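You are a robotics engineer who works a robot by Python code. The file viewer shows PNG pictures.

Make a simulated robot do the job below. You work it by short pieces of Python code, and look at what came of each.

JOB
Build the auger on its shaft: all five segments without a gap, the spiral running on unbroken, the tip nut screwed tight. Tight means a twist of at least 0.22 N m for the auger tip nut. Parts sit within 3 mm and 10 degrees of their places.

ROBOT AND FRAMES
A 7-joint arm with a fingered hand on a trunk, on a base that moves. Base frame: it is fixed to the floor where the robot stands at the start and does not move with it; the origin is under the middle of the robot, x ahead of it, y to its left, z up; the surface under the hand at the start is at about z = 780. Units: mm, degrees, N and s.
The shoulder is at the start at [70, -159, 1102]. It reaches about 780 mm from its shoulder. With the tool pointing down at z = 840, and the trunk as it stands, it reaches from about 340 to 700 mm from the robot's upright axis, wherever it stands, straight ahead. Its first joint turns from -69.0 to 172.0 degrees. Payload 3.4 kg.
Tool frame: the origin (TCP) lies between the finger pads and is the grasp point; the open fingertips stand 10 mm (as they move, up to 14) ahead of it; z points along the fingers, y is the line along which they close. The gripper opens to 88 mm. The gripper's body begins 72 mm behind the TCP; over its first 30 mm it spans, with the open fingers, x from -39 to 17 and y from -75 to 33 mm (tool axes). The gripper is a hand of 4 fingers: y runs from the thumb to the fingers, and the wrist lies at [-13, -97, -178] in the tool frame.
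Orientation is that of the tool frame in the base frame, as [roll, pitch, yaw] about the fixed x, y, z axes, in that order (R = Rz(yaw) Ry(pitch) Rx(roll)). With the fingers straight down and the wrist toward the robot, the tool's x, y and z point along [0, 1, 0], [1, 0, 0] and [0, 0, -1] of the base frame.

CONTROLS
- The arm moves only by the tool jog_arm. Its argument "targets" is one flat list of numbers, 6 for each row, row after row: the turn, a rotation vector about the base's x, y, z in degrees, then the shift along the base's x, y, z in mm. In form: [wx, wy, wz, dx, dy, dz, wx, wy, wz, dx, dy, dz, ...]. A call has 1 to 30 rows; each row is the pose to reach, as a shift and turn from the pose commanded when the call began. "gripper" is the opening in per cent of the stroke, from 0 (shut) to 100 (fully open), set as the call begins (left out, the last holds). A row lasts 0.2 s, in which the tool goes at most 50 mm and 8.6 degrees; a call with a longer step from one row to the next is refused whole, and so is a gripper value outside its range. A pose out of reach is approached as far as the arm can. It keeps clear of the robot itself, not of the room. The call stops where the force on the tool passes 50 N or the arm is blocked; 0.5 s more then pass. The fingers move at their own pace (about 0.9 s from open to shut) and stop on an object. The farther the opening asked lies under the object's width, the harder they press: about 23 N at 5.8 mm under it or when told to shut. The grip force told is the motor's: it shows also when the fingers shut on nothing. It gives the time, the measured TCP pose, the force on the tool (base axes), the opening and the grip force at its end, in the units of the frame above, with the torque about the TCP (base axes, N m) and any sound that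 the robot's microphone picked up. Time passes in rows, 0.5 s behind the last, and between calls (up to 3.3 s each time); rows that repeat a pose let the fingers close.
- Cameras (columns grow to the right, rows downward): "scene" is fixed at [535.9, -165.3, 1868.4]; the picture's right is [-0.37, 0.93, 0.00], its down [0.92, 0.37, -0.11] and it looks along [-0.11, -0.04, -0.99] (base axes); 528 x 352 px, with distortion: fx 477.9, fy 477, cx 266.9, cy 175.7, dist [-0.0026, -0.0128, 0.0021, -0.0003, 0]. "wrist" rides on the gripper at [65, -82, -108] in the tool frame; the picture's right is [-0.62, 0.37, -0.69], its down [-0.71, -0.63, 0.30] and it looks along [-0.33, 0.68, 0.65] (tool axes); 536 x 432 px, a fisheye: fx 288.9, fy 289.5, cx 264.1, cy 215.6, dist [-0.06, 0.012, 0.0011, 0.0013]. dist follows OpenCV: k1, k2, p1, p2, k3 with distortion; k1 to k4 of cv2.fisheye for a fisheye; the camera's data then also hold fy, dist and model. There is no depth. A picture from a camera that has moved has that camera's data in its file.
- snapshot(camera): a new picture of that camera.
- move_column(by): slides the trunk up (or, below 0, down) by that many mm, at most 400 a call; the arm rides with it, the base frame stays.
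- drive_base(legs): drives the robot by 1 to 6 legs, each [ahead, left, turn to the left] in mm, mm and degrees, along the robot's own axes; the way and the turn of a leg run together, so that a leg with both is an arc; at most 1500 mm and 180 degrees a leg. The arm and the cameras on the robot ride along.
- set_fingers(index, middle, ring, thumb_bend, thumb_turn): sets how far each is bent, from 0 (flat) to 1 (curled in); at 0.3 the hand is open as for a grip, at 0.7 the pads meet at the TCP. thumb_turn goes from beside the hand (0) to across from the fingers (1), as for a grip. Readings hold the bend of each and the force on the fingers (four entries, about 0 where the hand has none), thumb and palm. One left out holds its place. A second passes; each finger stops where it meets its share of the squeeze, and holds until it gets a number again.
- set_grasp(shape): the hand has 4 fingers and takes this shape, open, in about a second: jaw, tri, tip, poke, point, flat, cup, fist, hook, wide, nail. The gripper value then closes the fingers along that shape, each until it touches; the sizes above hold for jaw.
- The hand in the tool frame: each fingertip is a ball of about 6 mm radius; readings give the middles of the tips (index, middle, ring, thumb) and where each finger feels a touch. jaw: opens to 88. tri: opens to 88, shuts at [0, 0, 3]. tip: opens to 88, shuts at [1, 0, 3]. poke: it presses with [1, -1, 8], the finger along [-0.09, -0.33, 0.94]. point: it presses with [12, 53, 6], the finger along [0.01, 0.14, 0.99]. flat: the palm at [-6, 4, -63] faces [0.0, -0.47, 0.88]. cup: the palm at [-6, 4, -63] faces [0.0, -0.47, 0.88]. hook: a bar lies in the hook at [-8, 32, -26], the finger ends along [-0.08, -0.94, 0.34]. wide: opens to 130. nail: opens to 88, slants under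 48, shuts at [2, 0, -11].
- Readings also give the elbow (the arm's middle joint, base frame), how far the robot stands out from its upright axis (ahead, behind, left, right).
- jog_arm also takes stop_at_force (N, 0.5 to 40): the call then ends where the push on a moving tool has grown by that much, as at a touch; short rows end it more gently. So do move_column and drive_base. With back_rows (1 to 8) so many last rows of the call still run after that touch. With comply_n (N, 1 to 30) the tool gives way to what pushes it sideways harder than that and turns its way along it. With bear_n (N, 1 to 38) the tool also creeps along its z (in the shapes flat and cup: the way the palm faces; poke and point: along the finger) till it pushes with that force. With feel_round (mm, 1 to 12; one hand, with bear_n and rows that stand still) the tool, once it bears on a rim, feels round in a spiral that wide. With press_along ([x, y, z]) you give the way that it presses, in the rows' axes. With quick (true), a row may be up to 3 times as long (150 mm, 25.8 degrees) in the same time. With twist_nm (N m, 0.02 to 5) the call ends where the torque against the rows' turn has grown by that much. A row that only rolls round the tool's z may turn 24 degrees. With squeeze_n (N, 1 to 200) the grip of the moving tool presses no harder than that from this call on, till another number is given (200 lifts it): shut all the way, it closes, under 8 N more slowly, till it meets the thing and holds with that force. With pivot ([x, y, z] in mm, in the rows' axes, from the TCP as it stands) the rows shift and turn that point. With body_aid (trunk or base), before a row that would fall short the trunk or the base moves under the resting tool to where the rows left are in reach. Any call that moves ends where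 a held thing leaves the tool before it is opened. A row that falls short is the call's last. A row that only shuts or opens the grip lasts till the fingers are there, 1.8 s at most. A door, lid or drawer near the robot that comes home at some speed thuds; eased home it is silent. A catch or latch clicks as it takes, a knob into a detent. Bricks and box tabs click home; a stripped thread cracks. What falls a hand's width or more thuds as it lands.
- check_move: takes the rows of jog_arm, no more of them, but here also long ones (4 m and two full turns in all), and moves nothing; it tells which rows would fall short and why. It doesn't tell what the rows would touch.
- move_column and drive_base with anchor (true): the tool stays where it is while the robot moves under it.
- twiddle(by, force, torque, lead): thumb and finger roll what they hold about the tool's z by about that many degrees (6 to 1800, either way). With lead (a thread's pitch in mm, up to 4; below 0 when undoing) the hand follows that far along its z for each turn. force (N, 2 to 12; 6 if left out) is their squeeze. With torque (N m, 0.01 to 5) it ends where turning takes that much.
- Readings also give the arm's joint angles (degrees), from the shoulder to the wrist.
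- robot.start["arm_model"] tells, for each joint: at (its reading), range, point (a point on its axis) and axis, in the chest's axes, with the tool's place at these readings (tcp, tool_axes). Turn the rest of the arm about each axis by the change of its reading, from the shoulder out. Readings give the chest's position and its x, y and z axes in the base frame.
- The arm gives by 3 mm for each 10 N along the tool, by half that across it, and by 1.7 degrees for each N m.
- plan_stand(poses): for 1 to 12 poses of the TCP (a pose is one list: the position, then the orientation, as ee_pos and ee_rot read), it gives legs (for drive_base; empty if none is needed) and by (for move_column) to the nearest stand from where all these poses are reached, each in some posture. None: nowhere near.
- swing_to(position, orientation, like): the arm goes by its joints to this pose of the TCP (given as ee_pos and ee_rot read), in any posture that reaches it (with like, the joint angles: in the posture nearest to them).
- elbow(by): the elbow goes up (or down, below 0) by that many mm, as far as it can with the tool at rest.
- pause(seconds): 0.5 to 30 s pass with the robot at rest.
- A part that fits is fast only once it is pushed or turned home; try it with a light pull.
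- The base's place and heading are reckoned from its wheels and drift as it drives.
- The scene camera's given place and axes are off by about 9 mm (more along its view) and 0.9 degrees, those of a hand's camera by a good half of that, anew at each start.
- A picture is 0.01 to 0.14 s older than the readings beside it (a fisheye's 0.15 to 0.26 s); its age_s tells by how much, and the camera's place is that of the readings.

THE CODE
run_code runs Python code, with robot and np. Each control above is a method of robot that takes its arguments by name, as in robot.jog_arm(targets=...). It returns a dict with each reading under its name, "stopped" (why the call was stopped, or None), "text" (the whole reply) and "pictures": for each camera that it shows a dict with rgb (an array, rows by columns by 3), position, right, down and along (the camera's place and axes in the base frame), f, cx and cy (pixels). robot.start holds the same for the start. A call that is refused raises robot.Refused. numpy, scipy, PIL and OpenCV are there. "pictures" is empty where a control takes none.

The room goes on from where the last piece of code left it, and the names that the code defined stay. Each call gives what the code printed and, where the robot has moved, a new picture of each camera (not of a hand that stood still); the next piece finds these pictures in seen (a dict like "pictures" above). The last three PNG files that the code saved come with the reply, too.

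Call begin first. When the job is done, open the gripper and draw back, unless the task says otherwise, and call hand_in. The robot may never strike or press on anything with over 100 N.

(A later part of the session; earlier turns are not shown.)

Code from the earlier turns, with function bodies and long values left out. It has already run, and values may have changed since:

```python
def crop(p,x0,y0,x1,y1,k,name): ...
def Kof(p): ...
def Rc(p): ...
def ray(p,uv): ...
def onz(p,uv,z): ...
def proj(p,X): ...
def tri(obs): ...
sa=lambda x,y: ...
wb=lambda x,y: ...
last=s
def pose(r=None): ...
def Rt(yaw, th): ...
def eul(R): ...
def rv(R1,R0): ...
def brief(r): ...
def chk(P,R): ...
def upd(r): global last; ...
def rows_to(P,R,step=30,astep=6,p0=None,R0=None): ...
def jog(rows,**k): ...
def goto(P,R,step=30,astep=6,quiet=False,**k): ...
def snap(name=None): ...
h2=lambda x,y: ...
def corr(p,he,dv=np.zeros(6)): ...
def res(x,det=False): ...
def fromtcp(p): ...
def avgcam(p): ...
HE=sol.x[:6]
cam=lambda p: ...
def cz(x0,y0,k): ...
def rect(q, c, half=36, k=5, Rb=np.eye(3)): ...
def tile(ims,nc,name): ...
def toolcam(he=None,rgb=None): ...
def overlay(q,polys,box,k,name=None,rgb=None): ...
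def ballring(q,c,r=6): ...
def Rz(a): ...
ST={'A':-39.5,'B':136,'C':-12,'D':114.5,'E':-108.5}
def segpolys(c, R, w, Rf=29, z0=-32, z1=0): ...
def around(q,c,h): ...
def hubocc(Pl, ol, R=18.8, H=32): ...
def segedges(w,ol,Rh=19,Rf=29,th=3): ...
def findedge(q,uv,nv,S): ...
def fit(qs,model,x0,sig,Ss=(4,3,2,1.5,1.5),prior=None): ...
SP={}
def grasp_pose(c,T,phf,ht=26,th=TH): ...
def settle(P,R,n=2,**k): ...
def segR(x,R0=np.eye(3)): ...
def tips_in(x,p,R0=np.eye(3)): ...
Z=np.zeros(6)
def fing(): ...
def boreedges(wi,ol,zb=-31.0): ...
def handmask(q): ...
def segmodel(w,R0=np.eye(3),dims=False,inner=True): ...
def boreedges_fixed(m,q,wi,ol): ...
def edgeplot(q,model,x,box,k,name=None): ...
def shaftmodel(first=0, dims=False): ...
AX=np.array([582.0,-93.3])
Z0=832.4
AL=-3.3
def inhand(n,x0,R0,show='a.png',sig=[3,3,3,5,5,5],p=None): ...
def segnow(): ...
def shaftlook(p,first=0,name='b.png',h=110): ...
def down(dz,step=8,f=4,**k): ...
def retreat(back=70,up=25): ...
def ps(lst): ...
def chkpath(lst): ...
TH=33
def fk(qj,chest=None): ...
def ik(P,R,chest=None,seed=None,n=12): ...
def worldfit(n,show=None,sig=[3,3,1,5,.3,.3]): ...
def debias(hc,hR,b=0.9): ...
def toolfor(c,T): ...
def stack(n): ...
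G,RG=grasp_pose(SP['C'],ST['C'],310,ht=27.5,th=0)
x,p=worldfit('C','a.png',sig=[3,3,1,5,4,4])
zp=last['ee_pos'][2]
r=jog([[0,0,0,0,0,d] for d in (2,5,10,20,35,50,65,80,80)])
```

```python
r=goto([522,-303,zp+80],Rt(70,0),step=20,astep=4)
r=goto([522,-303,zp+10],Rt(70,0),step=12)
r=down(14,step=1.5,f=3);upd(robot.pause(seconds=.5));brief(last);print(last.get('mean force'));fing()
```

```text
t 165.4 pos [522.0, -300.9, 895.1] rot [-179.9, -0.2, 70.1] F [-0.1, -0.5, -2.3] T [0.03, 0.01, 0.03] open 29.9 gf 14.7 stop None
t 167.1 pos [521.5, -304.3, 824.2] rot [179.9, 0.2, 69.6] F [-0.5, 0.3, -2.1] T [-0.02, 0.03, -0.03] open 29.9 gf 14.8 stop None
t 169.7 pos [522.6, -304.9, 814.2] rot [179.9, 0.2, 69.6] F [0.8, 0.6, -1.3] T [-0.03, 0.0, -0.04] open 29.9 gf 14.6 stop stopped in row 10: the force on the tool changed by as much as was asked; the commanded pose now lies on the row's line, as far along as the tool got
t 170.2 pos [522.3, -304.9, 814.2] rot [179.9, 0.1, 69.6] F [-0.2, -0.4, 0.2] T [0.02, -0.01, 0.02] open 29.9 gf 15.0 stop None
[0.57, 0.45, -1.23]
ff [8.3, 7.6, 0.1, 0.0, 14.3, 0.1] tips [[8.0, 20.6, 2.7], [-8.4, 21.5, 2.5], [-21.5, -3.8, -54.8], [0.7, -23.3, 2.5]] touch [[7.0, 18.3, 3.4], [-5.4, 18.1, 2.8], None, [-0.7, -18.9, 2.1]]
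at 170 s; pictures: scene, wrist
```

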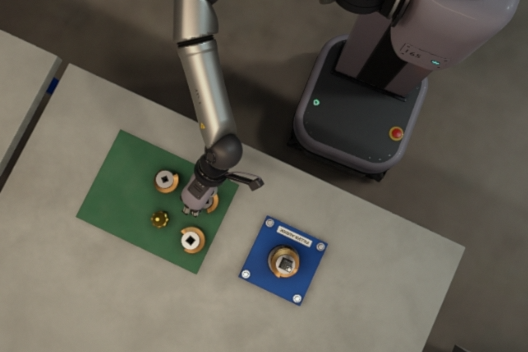

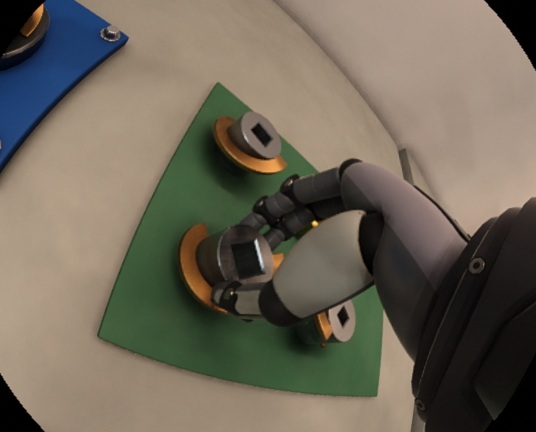

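```python
r=down(1.2,step=.6,f=3);upd(robot.pause(seconds=.5));print(last.get('mean force'))
r=jog([Z]*5,gripper=68);brief(r)
r=jog([[0,0,0,0,0,d] for d in (5,15,30,45)]);brief(r)
SP['C']=np.array([522.3,-304.5,814.8]);ST['C']=-62.3
G,RG=grasp_pose(SP['C'],ST['C'],317,ht=27,th=TH)
r=goto(G+[0,0,45],RG);print(last['joint angles'])
r=goto(G+[0,0,20],RG,step=15);settle(G+[0,0,20],RG)
x,p=worldfit('C','a.png')
```

```text
t 170.8 pos [522.2, -305.0, 814.2] rot [179.9, 0.1, 69.6] F [2.4, 0.9, -0.6] T [0.01, 0.01, -0.01] open 29.9 gf 15.2 stop None
[0.92, 0.15, -0.17]
t 174.1 pos [521.4, -305.5, 812.8] rot [179.8, 0.1, 69.6] F [0.5, 0.1, 0.4] T [0.02, 0.03, 0.01] open 62.4 gf 0.1 stop None
t 175.4 pos [521.5, -305.0, 857.4] rot [179.9, 0.1, 69.6] F [1.1, -0.7, -0.3] T [-0.02, -0.04, 0.04] open 62.4 gf 0.1 stop None
t 177.3 pos [521.9, -306.1, 857.4] rot [179.8, -33.0, 74.8] F [-0.1, 0.8, -0.8] T [0.0, 0.03, 0.03] open 62.4 gf 0.0 stop None
[109.5, 83.9, 52.9, 101.0, -84.6, -24.5, 38.2]
t 178.2 pos [521.4, -306.2, 833.3] rot [180.0, -32.9, 74.8] F [-0.3, 0.5, -0.2] T [0.04, -0.01, 0.02] open 62.4 gf 0.1 stop None
t 179.3 pos [522.3, -307.2, 832.4] rot [180.0, -32.9, 74.8] F [-0.5, 0.7, 0.0] T [0.0, -0.01, -0.01] open 62.4 gf 0.0 stop None
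view 33
C [ 522.6  -303.46  815.36  -61.96   -0.35   -0.21] 109 0.24
index r 37.0 phi 325 h 50.2
middle r 36.8 phi 306 h 42.3
ring r 48.0 phi 221 h 77.3
thumb r 36.1 phi 140 h 46.2
at 180 s; pictures: scene, wrist, a.png
```

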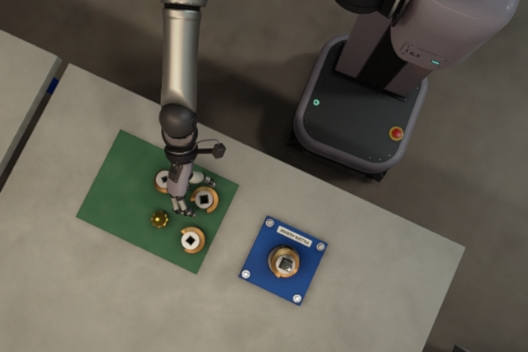

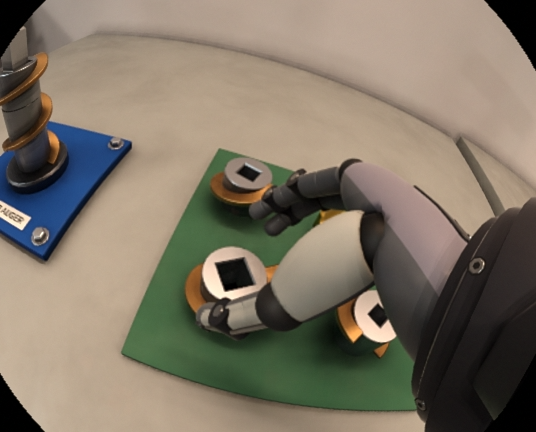

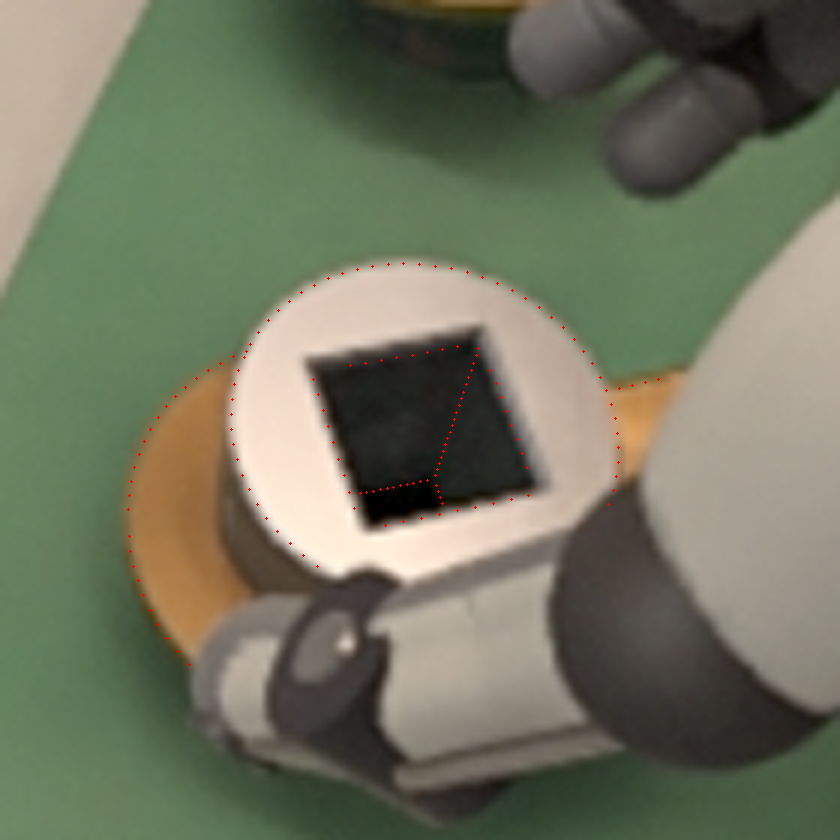

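```python
SP['C']=x[:3].copy();ST['C']=x[3]
r=jog([[0,0,0,.3*t,1.4*t,-19.7*t] for t in(.25,.5,.75,1,1)],stop_at_force=4);brief(r)
r=jog([Z]*3,gripper=55)
x,p=worldfit('C')
r=jog([Z]*8,gripper=0,squeeze_n=15);brief(r);fing()
x,p=worldfit('C',sig=[3,3,1,5,4,4])
P,R=p['tcp'];hc,hR=R.T@(x[:3]-P),R.T@segR(x)
r=jog([[0,0,0,0,0,d] for d in (0,0,2,5,10,15,20,20,20)]);brief(r);fing()
hc,hR=inhand('C',hc,hR)
```

```text
t 181.2 pos [521.5, -305.3, 813.5] rot [180.0, -32.9, 74.8] F [-0.4, -0.1, 0.6] T [-0.02, -0.01, 0.02] open 62.4 gf 0.1 stop None
view 34
C [ 521.89 -303.38  816.02  -61.68   -0.38   -0.25] 116 0.22
index r 30.8 phi 329 h 30.9
middle r 30.5 phi 305 h 22.8
ring r 45.2 phi 219 h 57.0
thumb r 31.1 phi 136 h 27.6
t 185.2 pos [521.7, -305.2, 813.7] rot [180.0, -32.9, 74.8] F [0.1, 0.9, 0.3] T [-0.01, 0.04, 0.04] open 31.9 gf 14.9 stop None
ff [6.5, 6.5, 0.0, 0.0, 14.6, 0.0] tips [[7.7, 21.1, 2.8], [-7.7, 20.9, 2.5], [-20.7, -5.0, -53.8], [0.8, -23.8, 2.0]] touch [[7.8, 17.9, 2.5], [-6.5, 17.7, 2.7], None, [-0.4, -21.5, 3.8]]
view 35
C [ 522.18 -303.38  815.41  -62.3    -0.94   -1.24] 111 0.24
index r 22.0 phi 333 h 31.7
middle r 21.8 phi 299 h 23.4
ring r 49.8 phi 224 h 64.7
thumb r 23.9 phi 137 h 29.6
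t 187.6 pos [523.0, -306.5, 833.7] rot [179.9, -32.9, 74.8] F [0.5, -0.1, -3.0] T [-0.01, 0.02, 0.0] open 31.7 gf 15.2 stop None
ff [6.3, 6.6, 0.0, 0.0, 13.1, 0.0] tips [[7.7, 21.1, 2.8], [-7.7, 20.9, 2.5], [-21.0, -3.5, -55.1], [-1.0, -24.2, 1.7]] touch [[7.0, 18.9, 2.9], [-6.5, 18.1, 3.1], None, [0.2, -20.4, 3.1]]
view 36
inhand [2.96 0.39 0.37] d [-0.2   0.6  -0.45] n 121 0.27 | world [ 524.18 -304.01  835.  ] axis(deg) [-2.01  0.96] T -62.5
at 188 s; pictures: scene, wrist, a.png
```

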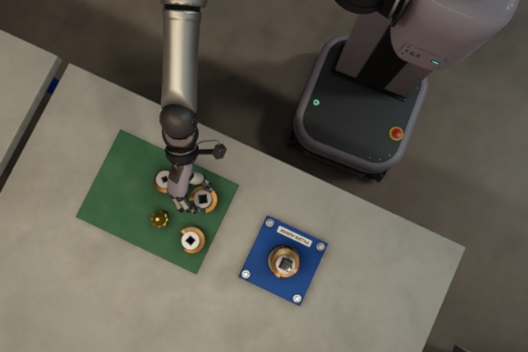

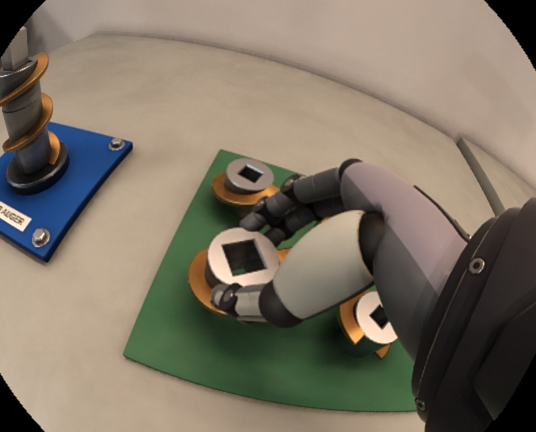

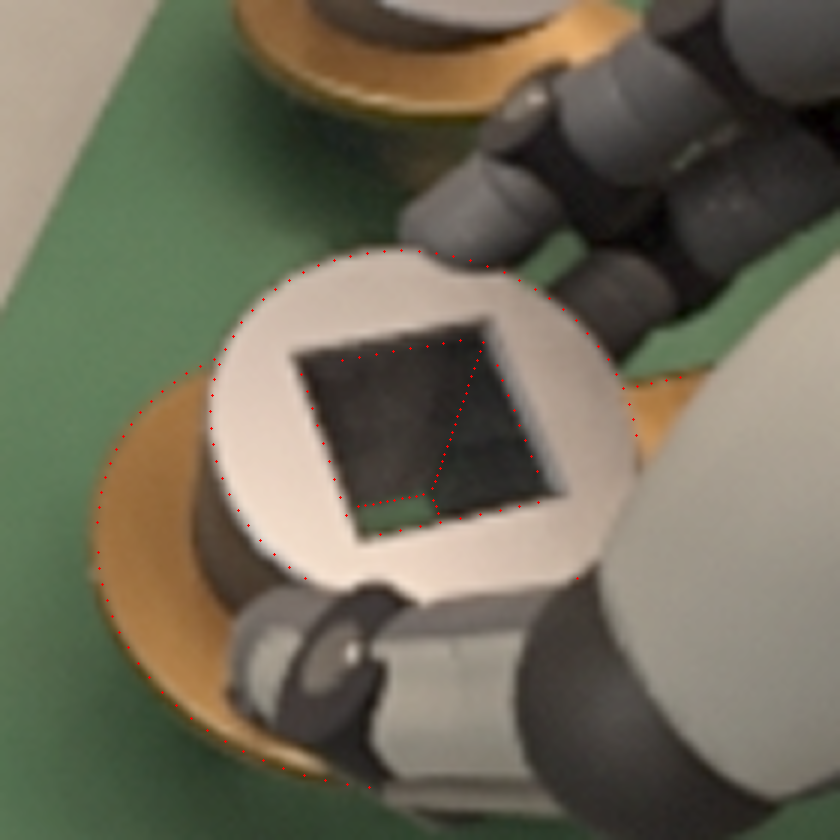

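```python
def over_shaft(n,T,first):
    global hc,hR
    P0,R0=pose();P,R=toolfor([*AX,1070],T)
    c=chkpath([([*P0[:2],1070],R0),(P,R),(P-[0,0,1070-Z0-32*(first+1)],R)]);print(P,eul(R),c)
    if not c.startswith('every'): return
    r=goto([*P0[:2],1070],R0,step=25)
    r=goto(P,R,step=20,astep=4)
    hc,hR=inhand(n,hc,hR,show=None)
    P,R=toolfor([*AX,1053],T);r=goto(P,R,step=5);settle(P,R)
    p=snap();hc,hR=inhand(n,hc,hR,p=p,show=None);shaftlook(p,first);print(last['joint angles'],last['elbow']);fing();segnow()
over_shaft('C',AL-90,2)
```

```text
[ 579.79  -94.86 1068.68] [-178.43  -33.55   43.14] every row is in reach
t 190.8 pos [522.2, -305.5, 1069.0] rot [180.0, -33.0, 74.8] F [-0.4, -0.1, -2.8] T [0.03, -0.02, 0.0] open 30.9 gf 15.0 stop None
t 193.7 pos [579.7, -96.5, 1068.5] rot [-178.1, -33.4, 42.8] F [-0.2, 0.2, -2.6] T [0.0, 0.02, 0.03] open 31.1 gf 15.3 stop None
view 37
inhand [ 3.3  -0.29 -0.52] d [0.94 0.7  2.15] n 127 0.25 | world [ 581.42  -94.23 1070.66] axis(deg) [-1.26 -1.68] T -92.5
t 195.4 pos [581.5, -94.0, 1050.6] rot [-179.6, -31.8, 42.7] F [-0.2, 0.2, -2.4] T [-0.01, -0.02, 0.04] open 31.1 gf 14.9 stop None
t 197.1 pos [580.5, -94.8, 1050.2] rot [-179.8, -31.5, 43.0] F [0.4, 0.2, -3.0] T [-0.03, -0.01, -0.03] open 30.6 gf 15.7 stop None
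view 38
inhand [ 2.72 -0.13 -0.49] d [1.56 1.11 1.63] n 129 0.26 | world [ 581.22  -94.7  1052.24] axis(deg) [-2.05 -0.89] T -91.6
shaft [582.88 -95.34 832.68  -3.21] {'n': 50, 'med': 0.22, 'sd': array([0.3 , 0.26, 0.93, 0.49])}
[125.9, 42.0, 66.0, 106.6, -111.0, -71.5, 125.6] [258.2, -325.3, 1211.4]
ff [7.7, 6.1, 0.0, 0.0, 13.1, 0.0] tips [[7.0, 20.8, 3.0], [-8.2, 22.0, 4.5], [-21.3, -3.1, -55.4], [-1.2, -23.0, 1.6]] touch [[5.9, 18.4, 3.0], [-7.5, 18.0, 4.2], None, [0.4, -19.6, 3.5]]
seg top [ 581.22  -94.7  1052.24] bottom [ 582.37  -94.21 1020.26] axis [-2.05 -0.89] T -91.6 F [-0.17, 0.24, -2.92]
at 198 s; pictures: scene, wrist, b.png
```

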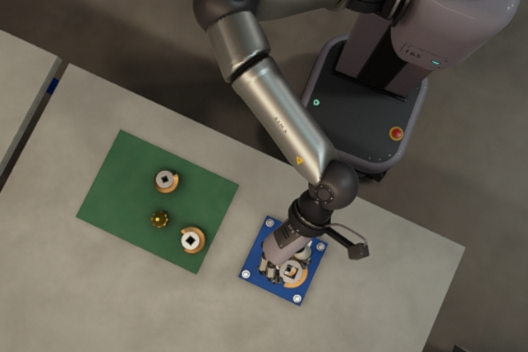

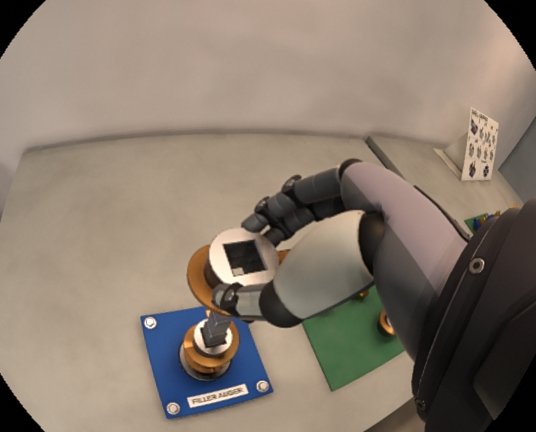

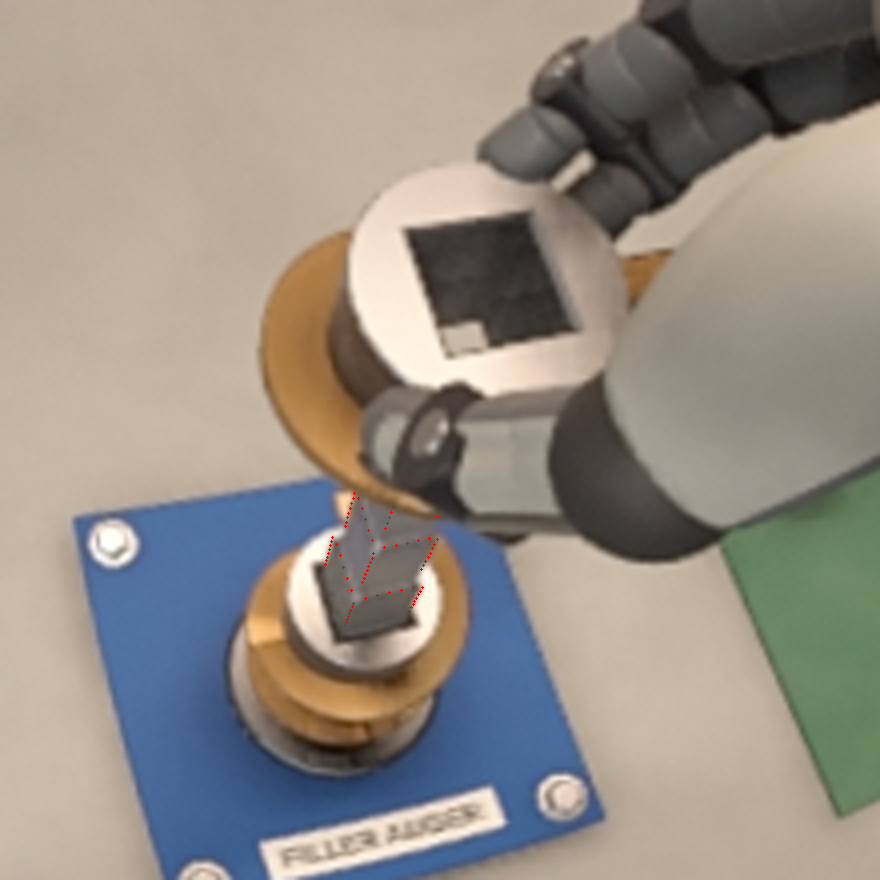

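```python
def align(axy,T,dz=0):
    P0,R0=pose();c=P0+R0@hc;P,R=toolfor([*axy,c[2]+dz],T);row=np.r_[rv(R,R0),P-P0];print('align',row);return jog([row,row])
align([582.6,-94.8],AL-90,-4)
r=down(80)
p=snap();hc,hR=inhand('C',hc,hR,p=p,show='a.png');shaftlook(p,2);fing();segnow()
```

```text
align [-1.49  1.42 -1.69  1.29 -0.1  -3.92]
t 202.2 pos [580.8, -93.8, 967.1] rot [179.9, -29.5, 41.4] F [-0.2, -0.4, -2.3] T [0.01, 0.01, 0.02] open 29.7 gf 15.1 stop None
view 39
inhand [ 3.54 -0.3  -0.31] d [-0.12 -0.74  0.17] n 95 0.23 | world [582.69 -90.94 969.01] axis(deg) [-0.03  0.47] T -93.3
shaft [580.62 -93.95 832.4   -3.3 ] {'n': 8, 'med': 0.15, 'sd': array([1.24, 1.25, 1.  , 0.5 ])}
ff [6.8, 6.2, 0.0, 0.1, 12.9, 0.1] tips [[7.9, 21.2, 4.1], [-6.9, 20.6, 3.1], [-21.3, -3.1, -55.4], [-0.3, -24.2, 2.0]] touch [[7.4, 17.3, 3.2], [-7.7, 17.7, 4.1], None, [1.2, -20.4, 3.4]]
seg top [582.69 -90.94 969.01] bottom [582.71 -91.2  937.01] axis [-0.03  0.47] T -93.3 F [0.16, -0.55, -2.12]
at 203 s; pictures: scene, wrist, a.png, b.png
```

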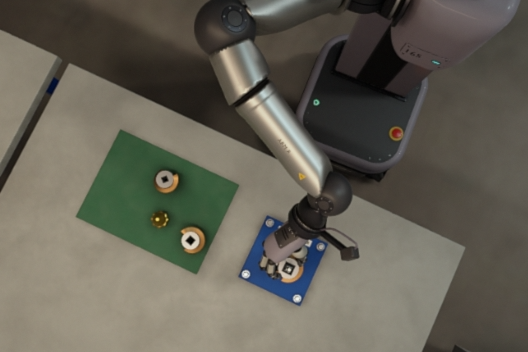

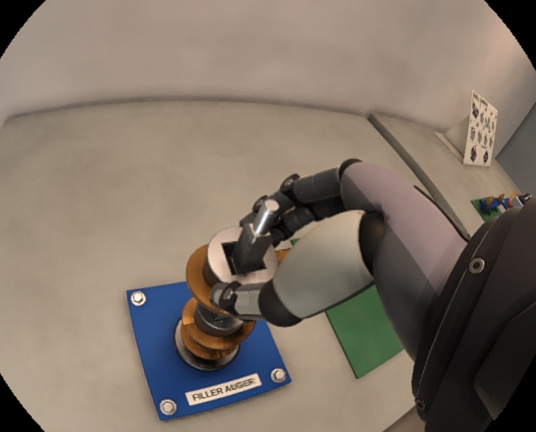

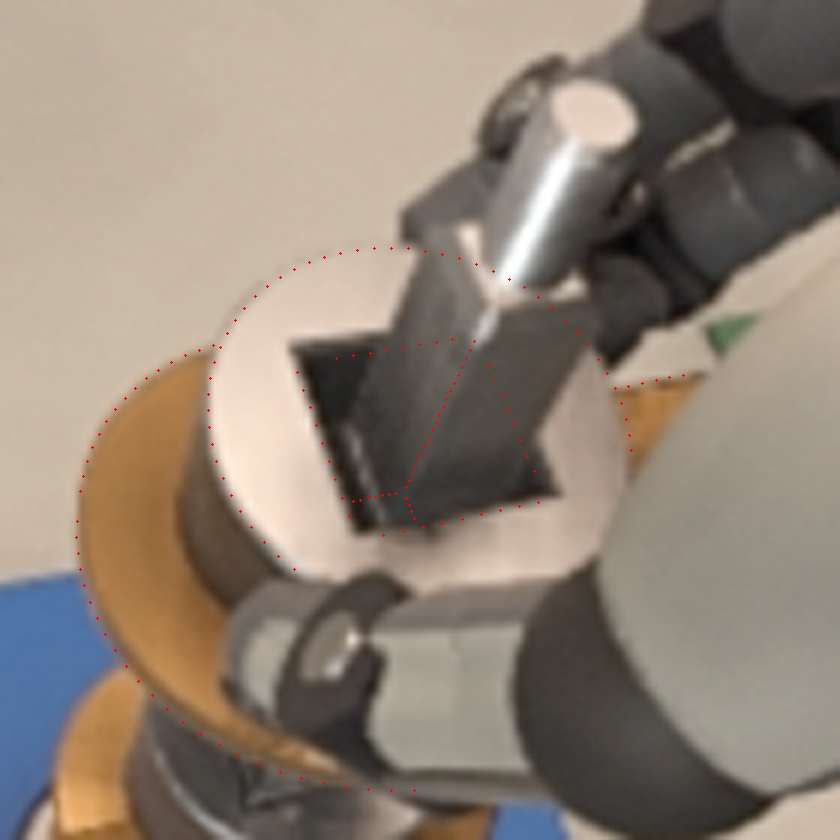

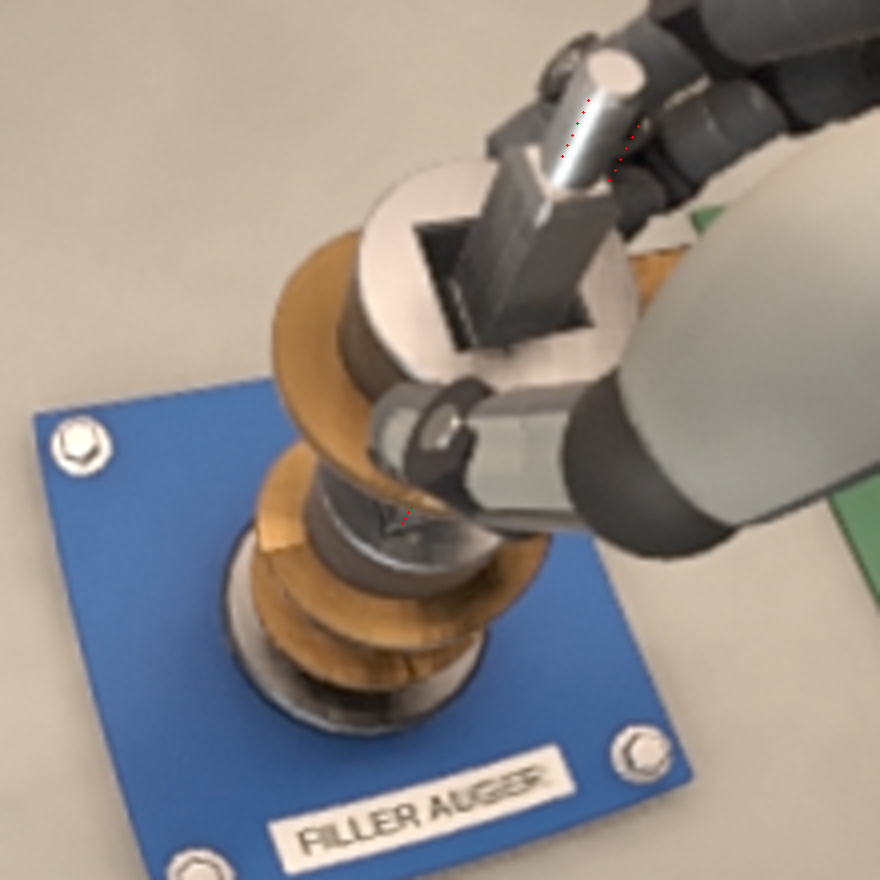

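```python
RS=4
q=toolcam(rgb=p['rgb']);b=around(q,hc,70);f=cz(b[0],b[1],6)
qw=corr(fromtcp(p),HE)
for z in(1007.5,1008.5,1009.5): print(z,onz(qw,f(595,116),z))
# model of the top step and stud, no hub mask above the hub
def studmodel(zlo):
    base=shaftmodel(0)
    def m(x,q,vis):
        P,T,v=base(x,q,vis);t=np.linspace(0,2*np.pi,24,endpoint=False)
        P=np.r_[P,np.array(x[:3])+np.c_[3.6*np.cos(t),3.6*np.sin(t),0*t+176]];T=np.r_[T,np.c_[-np.sin(t),np.cos(t),0*t]]
        return P,T,P[:,2]>zlo
    return m
def studlook(p,zlo,name='b.png'):
    qw=corr(fromtcp(p),HE);qw['mask']=handmask(qw);m=studmodel(zlo)
    x,i=fit([qw],m,[*AX,Z0,AL],[2,2,.5,.5],Ss=(4,3,2,1.5));print('stud',x,i)
    if name: edgeplot(qw,m,x,np.array(around(qw,[*AX,985],60)),7,name)
    return x
sx=studlook(p,970)
```

```text
1007.5 [[ 584.39  -94.9  1007.5 ]]
1008.5 [[ 583.66  -94.16 1008.5 ]]
1009.5 [[ 582.93  -93.42 1009.5 ]]
stud [583.21 -93.47 832.69  -3.25] {'n': 36, 'med': 0.27, 'sd': array([0.35, 0.35, 0.44, 0.5 ])}
at 203 s; pictures: b.png
```

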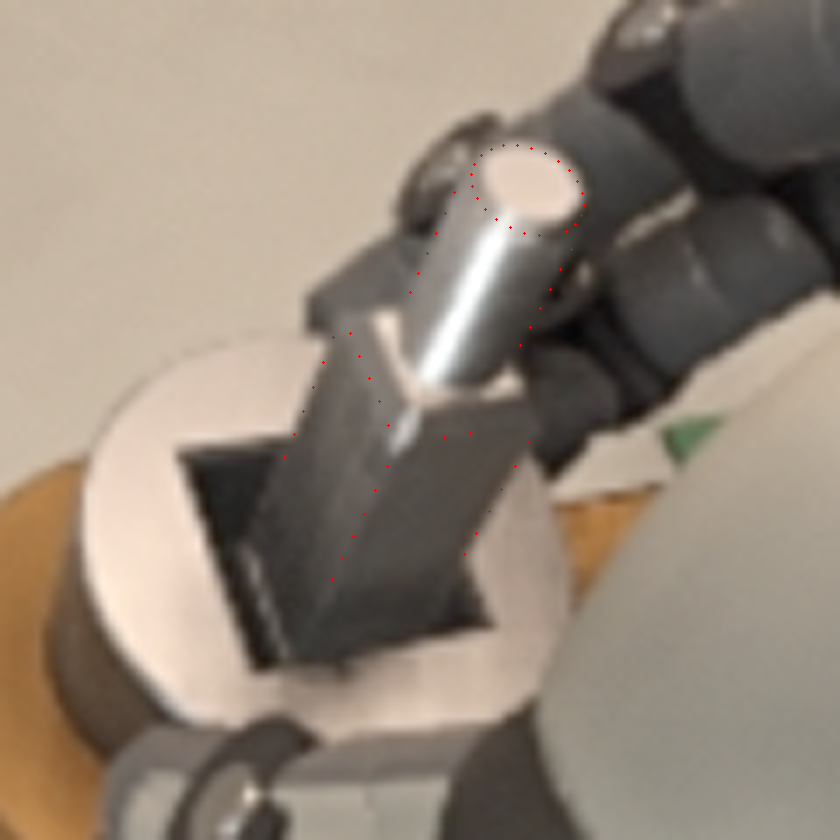

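```python
r=jog([[0,0,0,.3,-1.8,-2]]*2);segnow()
r=down(42,step=3,f=5);upd(robot.pause(seconds=.5));segnow();fing()
```

```text
seg top [582.39 -94.04 966.41] bottom [582.41 -94.3  934.41] axis [-0.03  0.47] T -93.3 F [-0.3, -0.5, -2.4]
t 205.4 pos [582.3, -95.3, 952.6] rot [179.9, -29.5, 41.6] F [-0.3, 0.6, -2.2] T [0.04, 0.03, 0.0] open 30.5 gf 15.3 stop stopped in row 7: the force on the tool changed by as much as was asked; the commanded pose now lies on the row's line, as far along as the tool got
seg top [584.1  -93.34 955.  ] bottom [584.04 -93.6  923.  ] axis [0.11 0.47] T -93.3 F [-0.84, -0.01, -2.95]
ff [7.0, 6.0, 0.0, 0.1, 13.2, 0.0] tips [[6.7, 20.9, 3.3], [-8.1, 21.3, 2.4], [-21.3, -3.1, -55.4], [1.3, -24.2, 1.4]] touch [[7.5, 18.4, 2.8], [-7.6, 17.3, 3.7], None, [1.7, -20.6, 3.6]]
at 206 s; pictures: scene, wrist
```

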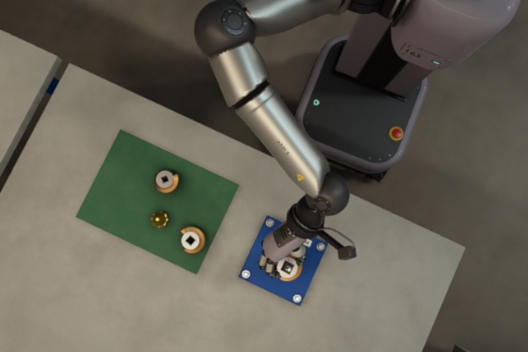

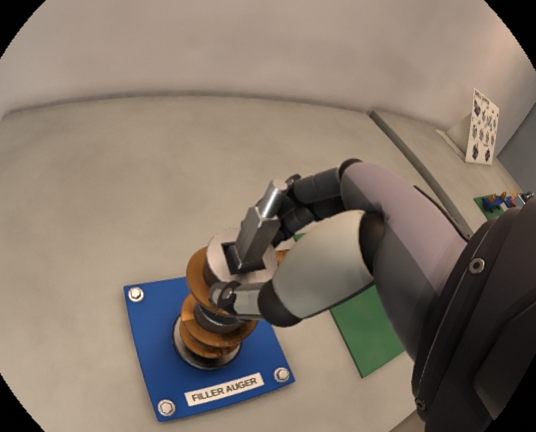

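```python
r=jog([[0,0,0,-.6,0,-1]]*1,stop_at_force=5);segnow()
r=down(29,step=2,f=5);upd(robot.pause(seconds=.5));segnow();fing()
```

```text
seg top [583.79 -93.54 954.81] bottom [583.82 -93.73 922.81] axis [-0.04  0.34] T -93.3 F [-0.1, 0.7, -2.3]
t 210.3 pos [579.8, -97.7, 927.6] rot [180.0, -29.6, 41.5] F [-1.0, 1.0, 0.8] T [-0.02, 0.03, 0.0] open 31.1 gf 14.6 stop stopped in row 15: the force on the tool changed by as much as was asked; the commanded pose now lies on the row's line, as far along as the tool got
seg top [581.79 -95.54 929.71] bottom [581.82 -95.73 897.71] axis [-0.04  0.34] T -93.3 F [-0.42, 0.84, 0.02]
ff [7.1, 6.1, 0.0, 0.0, 13.6, 0.0] tips [[6.7, 20.9, 3.3], [-7.1, 21.6, 2.1], [-21.3, -3.1, -55.4], [0.7, -24.0, 1.7]] touch [[7.3, 17.3, 3.2], [-6.6, 17.6, 4.0], None, [1.0, -19.9, 3.0]]
at 211 s; pictures: scene, wrist
```

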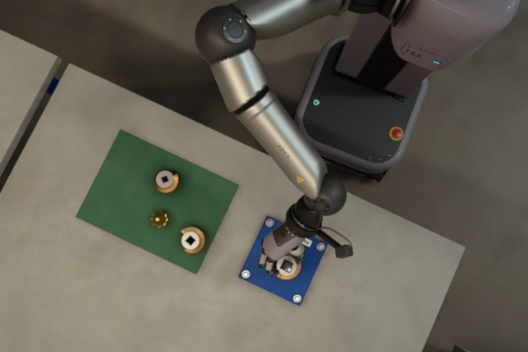

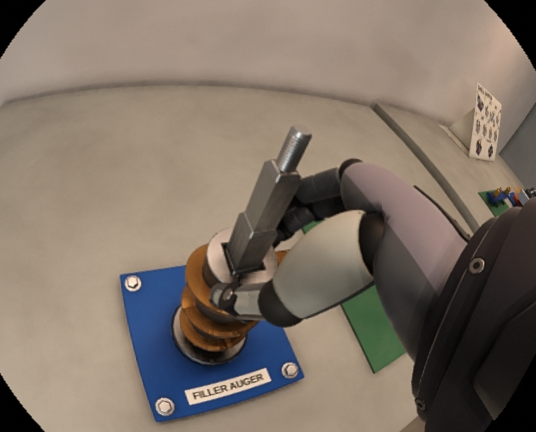

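```python
r=down(2,step=.7,f=5);upd(robot.pause(seconds=.5));segnow()
r=jog([Z]*5,gripper=72);brief(r);fing()
retreat(60,25)
r=goto([510,-190,935],Rt(50,45),step=20)
p=snap();q=cam(p)
b=around(q,[*AX,895],90);tile([overlay(q,[],b,4),overlay(q,stack(3),b,4)],2,'a.png')
print(last['joint angles'])
for n,Tp,zs in(('E',AL-180,960),('B',AL-270,992)):
  for phf in(112,317):
    for th in(0,30):
        G,RG=grasp_pose(SP[n],ST[n],phf,ht=27,th=th);G2,RG2=grasp_pose([*AX,1020],Tp,phf,ht=27,th=th)
        a=ik(G,RG,n=5);b_=ik(G2,RG2,n=5)
        print(n,phf,th,'yaws',eul(RG)[2].round(),eul(RG2)[2].round(),'margins',[o[2] for o in a],[o[2] for o in b_])
```

```text
t 211.8 pos [579.8, -97.7, 927.6] rot [180.0, -29.6, 41.5] F [0.0, 0.4, 2.3] T [-0.03, 0.04, 0.03] open 31.1 gf 15.0 stop None
seg top [581.69 -95.54 929.51] bottom [581.72 -95.73 897.51] axis [-0.04  0.34] T -93.3 F [-0.42, 0.07, 3.15]
t 215.1 pos [580.0, -97.8, 927.7] rot [180.0, -29.5, 41.4] F [-0.1, 0.3, -0.3] T [-0.01, 0.0, 0.01] open 63.5 gf 0.0 stop None
ff [0.0, 0.0, 0.0, 0.0, 0.1, 0.0] tips [[7.6, 36.9, 2.9], [-6.8, 37.8, 4.1], [-20.8, -5.6, -46.7], [0.2, -38.9, 3.1]] touch None
t 218.7 pos [536.0, -135.1, 949.2] rot [180.0, -29.5, 41.4] F [-1.1, -0.1, 0.0] T [0.0, 0.02, 0.02] open 63.5 gf 0.1 stop None
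t 220.2 pos [508.5, -188.0, 935.3] rot [179.7, -44.9, 50.3] F [0.3, -0.5, -0.5] T [0.03, 0.02, 0.01] open 63.5 gf 0.0 stop None
view 40
[120.0, 79.6, 49.9, 131.3, -146.9, -48.6, 132.1]
E 112 0 yaws -178.0 109.0 margins [] [52]
E 112 30 yaws -178.0 109.0 margins [] [59, 23]
E 317 0 yaws 27.0 -46.0 margins [2, 39, 36] []
E 317 30 yaws 27.0 -46.0 margins [14, 23, 53] [5, 4]
B 112 0 yaws 68.0 19.0 margins [41, 43] [25]
B 112 30 yaws 68.0 19.0 margins [57] [27, 22, 38]
B 317 0 yaws -87.0 -136.0 margins [] []
B 317 30 yaws -87.0 -136.0 margins [15, 0] []
at 221 s; pictures: scene, wrist, a.png
```

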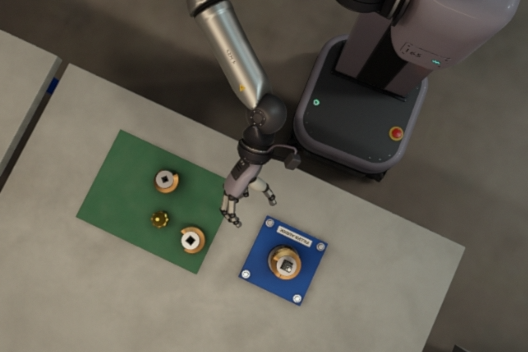

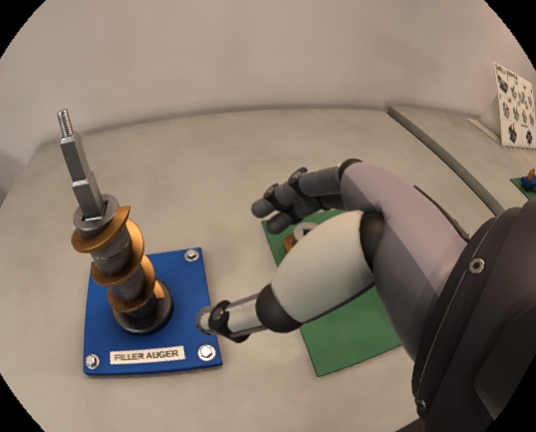

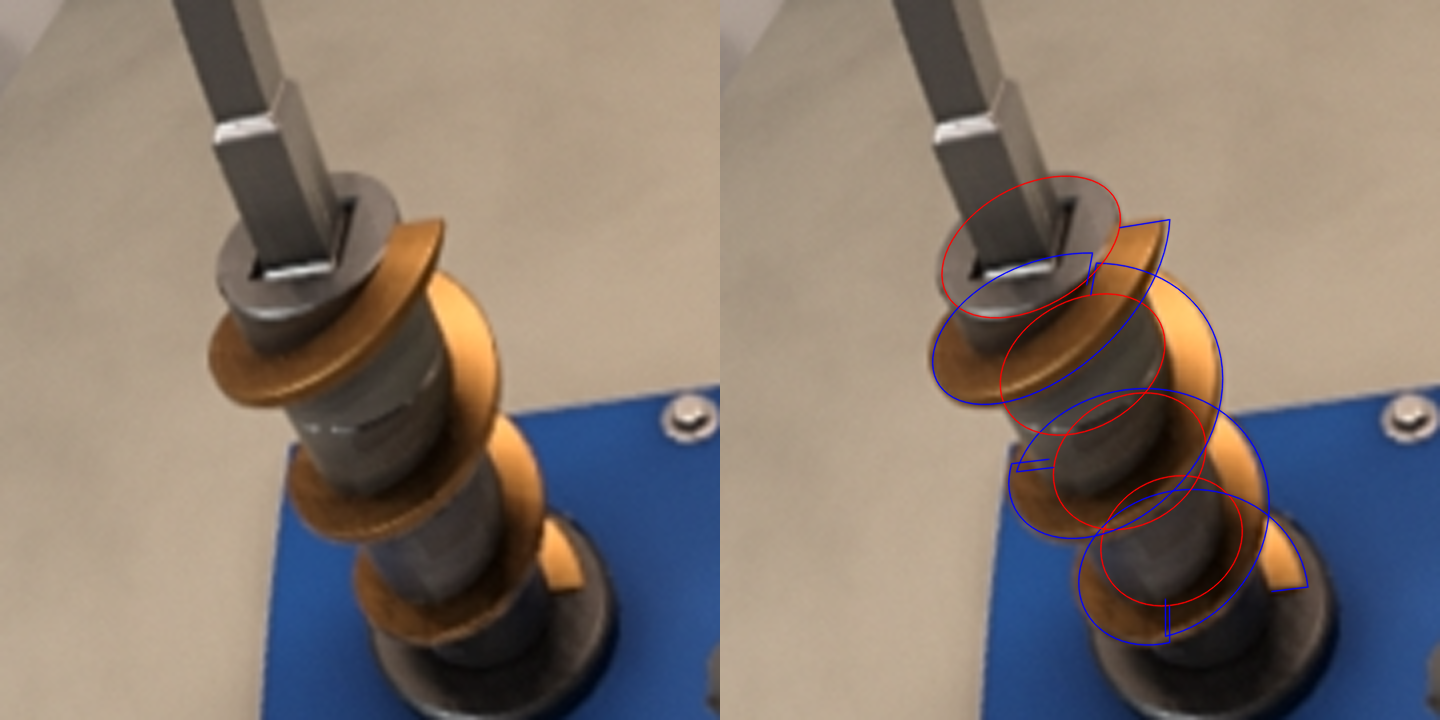

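```python
seed=np.array([110,40,70,100,60,90,-20.])
for dz in(-100,0,100):
  for th in(33,40):
    for z in(1060,958):
        o=ik(np.array([*AX,z]),Rt(-42,th),np.array([0,-1.5,1102+dz]),n=5)
        print(dz,th,z,[(a.tolist(),m) for a,e,m,el in o])
```

```text
-100 33 1060 []
-100 33 958 [([123.0, -12.0, 30.0, 46.0, 122.0, 107.0, -9.0], 8), ([125.0, -17.0, 18.0, 46.0, -47.0, -104.0, 168.0], 4)]
-100 40 1060 [([128.0, -17.0, 24.0, 34.0, 121.0, 114.0, -20.0], 1)]
-100 40 958 [([125.0, -12.0, 31.0, 52.0, 118.0, 106.0, -2.0], 9), ([128.0, -22.0, 11.0, 52.0, -42.0, -98.0, 172.0], 0)]
0 33 1060 [([123.0, -12.0, 30.0, 46.0, 122.0, 108.0, -9.0], 7), ([126.0, -17.0, 18.0, 46.0, -47.0, -104.0, 168.0], 4)]
0 33 958 [([113.0, -9.0, 34.0, 52.0, 115.0, 101.0, 2.0], 14)]
0 40 1060 [([125.0, -12.0, 31.0, 52.0, 118.0, 106.0, -2.0], 9), ([129.0, -21.0, 11.0, 52.0, -43.0, -98.0, 172.0], 0)]
0 40 958 [([112.0, -8.0, 39.0, 55.0, -74.0, -103.0, -170.0], 2), ([113.0, -10.0, 35.0, 55.0, 111.0, 101.0, 9.0], 13)]
100 33 1060 [([114.0, -9.0, 34.0, 52.0, 115.0, 102.0, 2.0], 13)]
100 33 958 [([96.0, -7.0, 44.0, 46.0, -81.0, -101.0, -172.0], 0), ([98.0, -9.0, 39.0, 46.0, 105.0, 98.0, 7.0], 14)]
100 40 1060 [([112.0, -8.0, 39.0, 55.0, -74.0, -103.0, -170.0], 2), ([114.0, -10.0, 35.0, 55.0, 111.0, 101.0, 9.0], 13)]
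100 40 958 [([97.0, -9.0, 40.0, 48.0, -82.0, -100.0, -166.0], 6), ([97.0, -9.0, 38.0, 48.0, 100.0, 99.0, 14.0], 14)]
at 221 s; pictures: none, as the robot has not moved
```

```python
r=goto([490,-300,1000],Rt(50,35),step=30)
Ph=np.array([500,-380,1130.]);Rh_=Rt(40,TH)
r=goto(Ph,Rh_,step=40);print(last['joint angles'])
so=ik(Ph,Rh_,seed=np.array([130,60,60,100,80,70,-80.]));print(so)
r=upd(robot.swing_to(position=Ph.tolist(),orientation=eul(Rh_).tolist(),like=[float(v) for v in so[0][0]]));brief(r);print(r['joint angles'],r['elbow'],r['chest position'])
G,RG=grasp_pose(SP['E'],ST['E'],320,ht=27,th=TH);Rp=Rt(320+180+AL-180,TH);print(eul(RG),eul(Rp))
print(chkpath([(G+[0,0,100],RG),(G,RG),(G+[0,0,255],RG),([*AX,1068],Rp),([*AX,1000],Rp),([*AX,957],Rp)]))
```

```text
t 222.2 pos [490.1, -302.2, 1000.1] rot [-179.5, -35.0, 49.6] F [0.1, -0.3, -0.1] T [0.04, -0.01, -0.01] open 63.5 gf 0.1 stop None
t 223.7 pos [500.7, -378.8, 1130.7] rot [-179.9, -32.8, 40.2] F [0.5, -0.5, -0.4] T [0.01, -0.02, 0.0] open 63.5 gf 0.1 stop None
[143.7, 84.8, 67.6, 103.0, -103.0, -78.1, 77.3]
[(array([ 124.,   85.,   88.,  103.,   75.,   79., -103.]), np.float64(0.0), 36, array([ 112., -436., 1119.]))]
t 227.8 pos [500.4, -378.8, 1130.4] rot [-179.8, -33.2, 39.8] F [0.5, -0.2, 1.4] T [-0.04, 0.0, -0.01] open 63.6 gf 0.1 stop None
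[135.5, 84.7, 77.1, 102.5, 76.6, 79.4, -102.7] [109.3, -432.7, 1121.6] [-0.1, -1.1, 1084.1]
[180.   -33.    30.21] [180.  -33.  -43.3]
every row is in reach
at 228 s; pictures: scene, wrist
```

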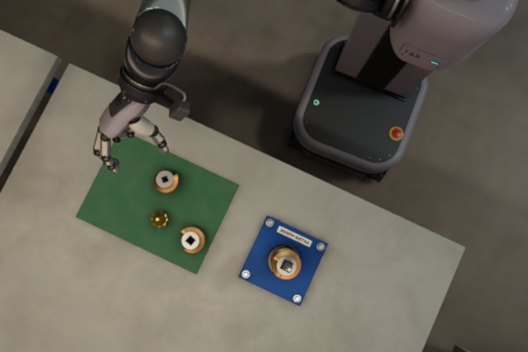

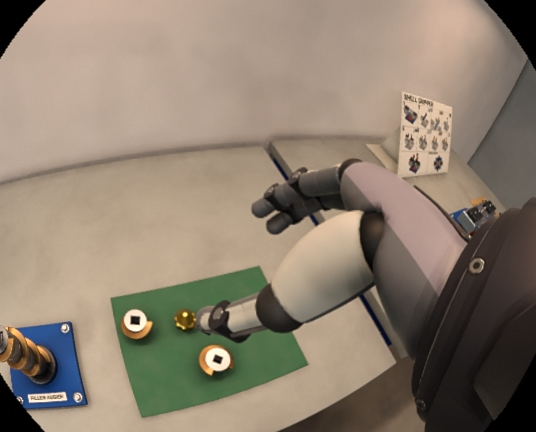

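```python
r=goto(G+[0,0,90],RG,step=35,gripper=68);print(last['joint angles'],last['elbow'])
r=goto(G+[0,0,20],RG,step=15,stop_at_force=5);settle(G+[0,0,20],RG)
x,p=worldfit('E','a.png')
```

```text
t 230.1 pos [613.7, -299.6, 901.0] rot [179.8, -32.9, 30.5] F [0.6, 0.1, -0.3] T [-0.04, -0.01, 0.03] open 60.0 gf 0.1 stop None
[105.1, 63.2, 62.5, 98.0, 46.0, 55.6, -54.8] [215.7, -396.7, 1119.0]
t 233.5 pos [612.4, -298.1, 833.6] rot [179.7, -33.0, 30.4] F [0.3, -0.4, 0.1] T [0.05, 0.02, 0.0] open 60.0 gf 0.0 stop None
t 235.0 pos [614.7, -298.8, 832.2] rot [-180.0, -33.1, 30.0] F [-0.5, 0.0, -0.3] T [-0.02, 0.01, -0.01] open 60.0 gf 0.1 stop None
view 41
E [ 615.22 -297.27  814.28 -111.6    -0.23    0.29] 94 0.19
index r 36.2 phi 331 h 50.8
middle r 37.8 phi 312 h 43.7
ring r 45.0 phi 225 h 77.2
thumb r 36.2 phi 141 h 46.6
at 236 s; pictures: scene, wrist, a.png
```

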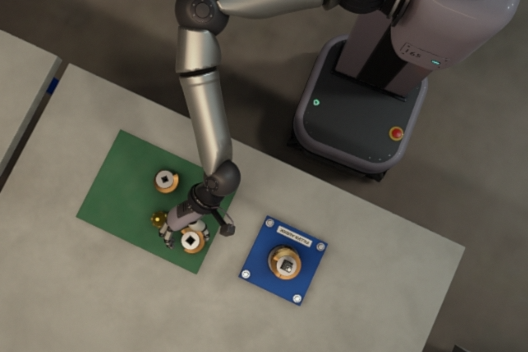

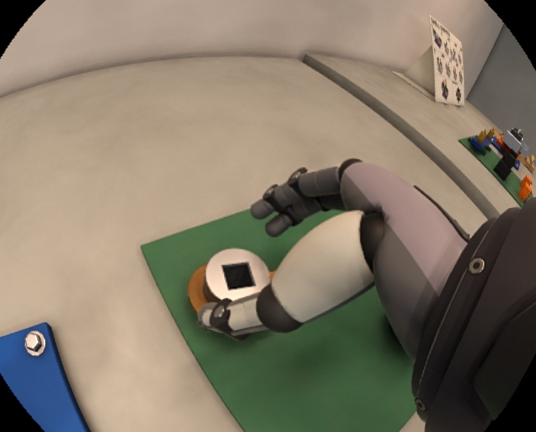

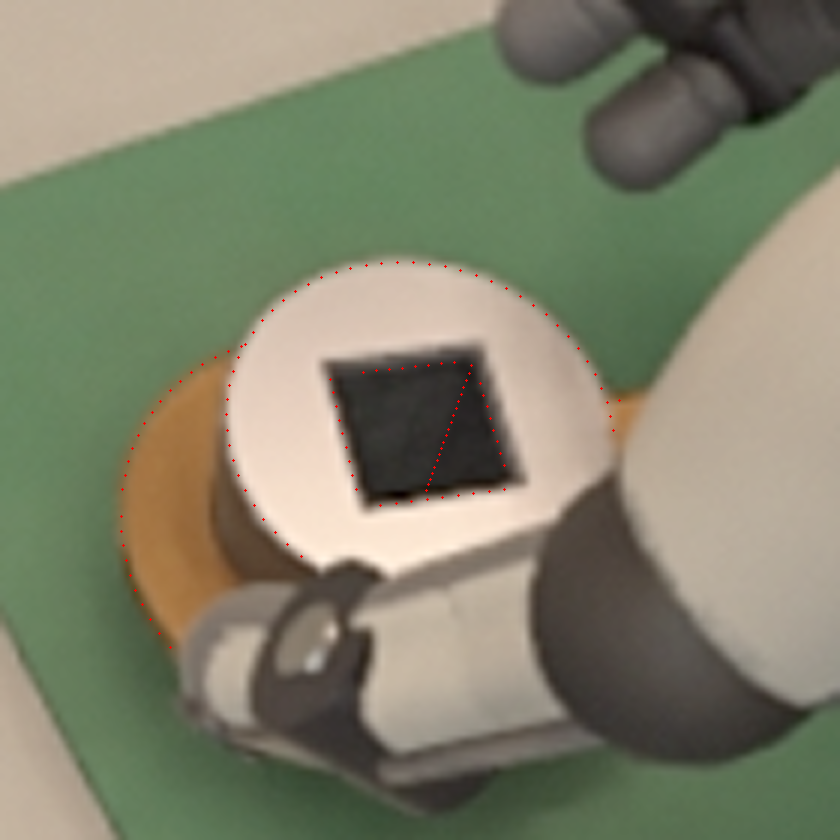

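```python
def take(n,x,d):
    global hc,hR
    SP[n]=x[:3].copy();ST[n]=x[3]
    r=jog([np.r_[0,0,0,np.array(d)*t] for t in(.25,.5,.75,1,1)],stop_at_force=4);brief(r)
    if r['stopped']: return
    r=jog([Z]*3,gripper=55)
    x,p=worldfit(n)
    r=jog([Z]*8,gripper=0,squeeze_n=15);brief(r);fing()
    x,p=worldfit(n,sig=[3,3,1,5,4,4])
    P,R=p['tcp'];hc,hR=R.T@(x[:3]-P),R.T@segR(x)
    r=jog([[0,0,0,0,0,d] for d in (0,0,2,5,10,15,20,20,20)]);brief(r);fing()
    hc,hR=inhand(n,hc,hR)
take('E',x,[-.5,0,-20.2])
```

```text
t 236.8 pos [613.2, -299.5, 812.3] rot [-180.0, -33.0, 29.7] F [-0.1, 0.2, 0.8] T [-0.03, 0.01, 0.01] open 60.0 gf 0.1 stop None
view 42
E [ 615.28 -297.07  814.65 -110.62   -0.39    0.11] 101 0.2
index r 31.6 phi 329 h 30.7
middle r 32.3 phi 306 h 22.2
ring r 46.2 phi 225 h 57.3
thumb r 30.3 phi 143 h 26.5
t 241.1 pos [613.3, -299.4, 812.3] rot [-179.9, -32.9, 29.8] F [-0.7, 0.8, -0.6] T [0.09, 0.07, -0.01] open 30.8 gf 15.1 stop None
ff [6.4, 6.7, 0.0, 0.0, 14.3, 0.0] tips [[8.0, 20.6, 2.4], [-7.2, 20.5, 3.1], [-21.5, -4.2, -54.9], [0.1, -27.1, 3.5]] touch [[6.9, 17.4, 3.0], [-6.2, 16.8, 1.9], None, [-4.6, -28.9, 9.1]]
view 43
E [ 615.7  -298.03  813.97 -111.01   -2.13   -0.91] 97 0.23
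index r 21.3 phi 335 h 31.8
middle r 21.3 phi 301 h 22.9
ring r 50.9 phi 228 h 64.7
thumb r 27.3 phi 142 h 28.6
t 243.5 pos [614.1, -298.5, 830.2] rot [180.0, -32.9, 29.8] F [0.3, -0.6, -2.6] T [-0.03, 0.0, 0.01] open 30.8 gf 14.6 stop None
ff [6.8, 7.2, 0.0, 0.0, 13.9, 0.0] tips [[8.0, 20.6, 2.4], [-7.2, 20.5, 3.1], [-21.5, -4.2, -54.9], [-1.3, -25.7, 2.6]] touch [[5.9, 18.1, 3.5], [-6.1, 18.3, 3.6], None, [-5.0, -29.2, 8.4]]
view 44
inhand [ 3.15  0.26 -0.13] d [0.53 0.01 0.3 ] n 100 0.28 | world [ 616.56 -297.35  832.11] axis(deg) [-1.07  1.92] T -110.6
at 244 s; pictures: scene, wrist, a.png
```

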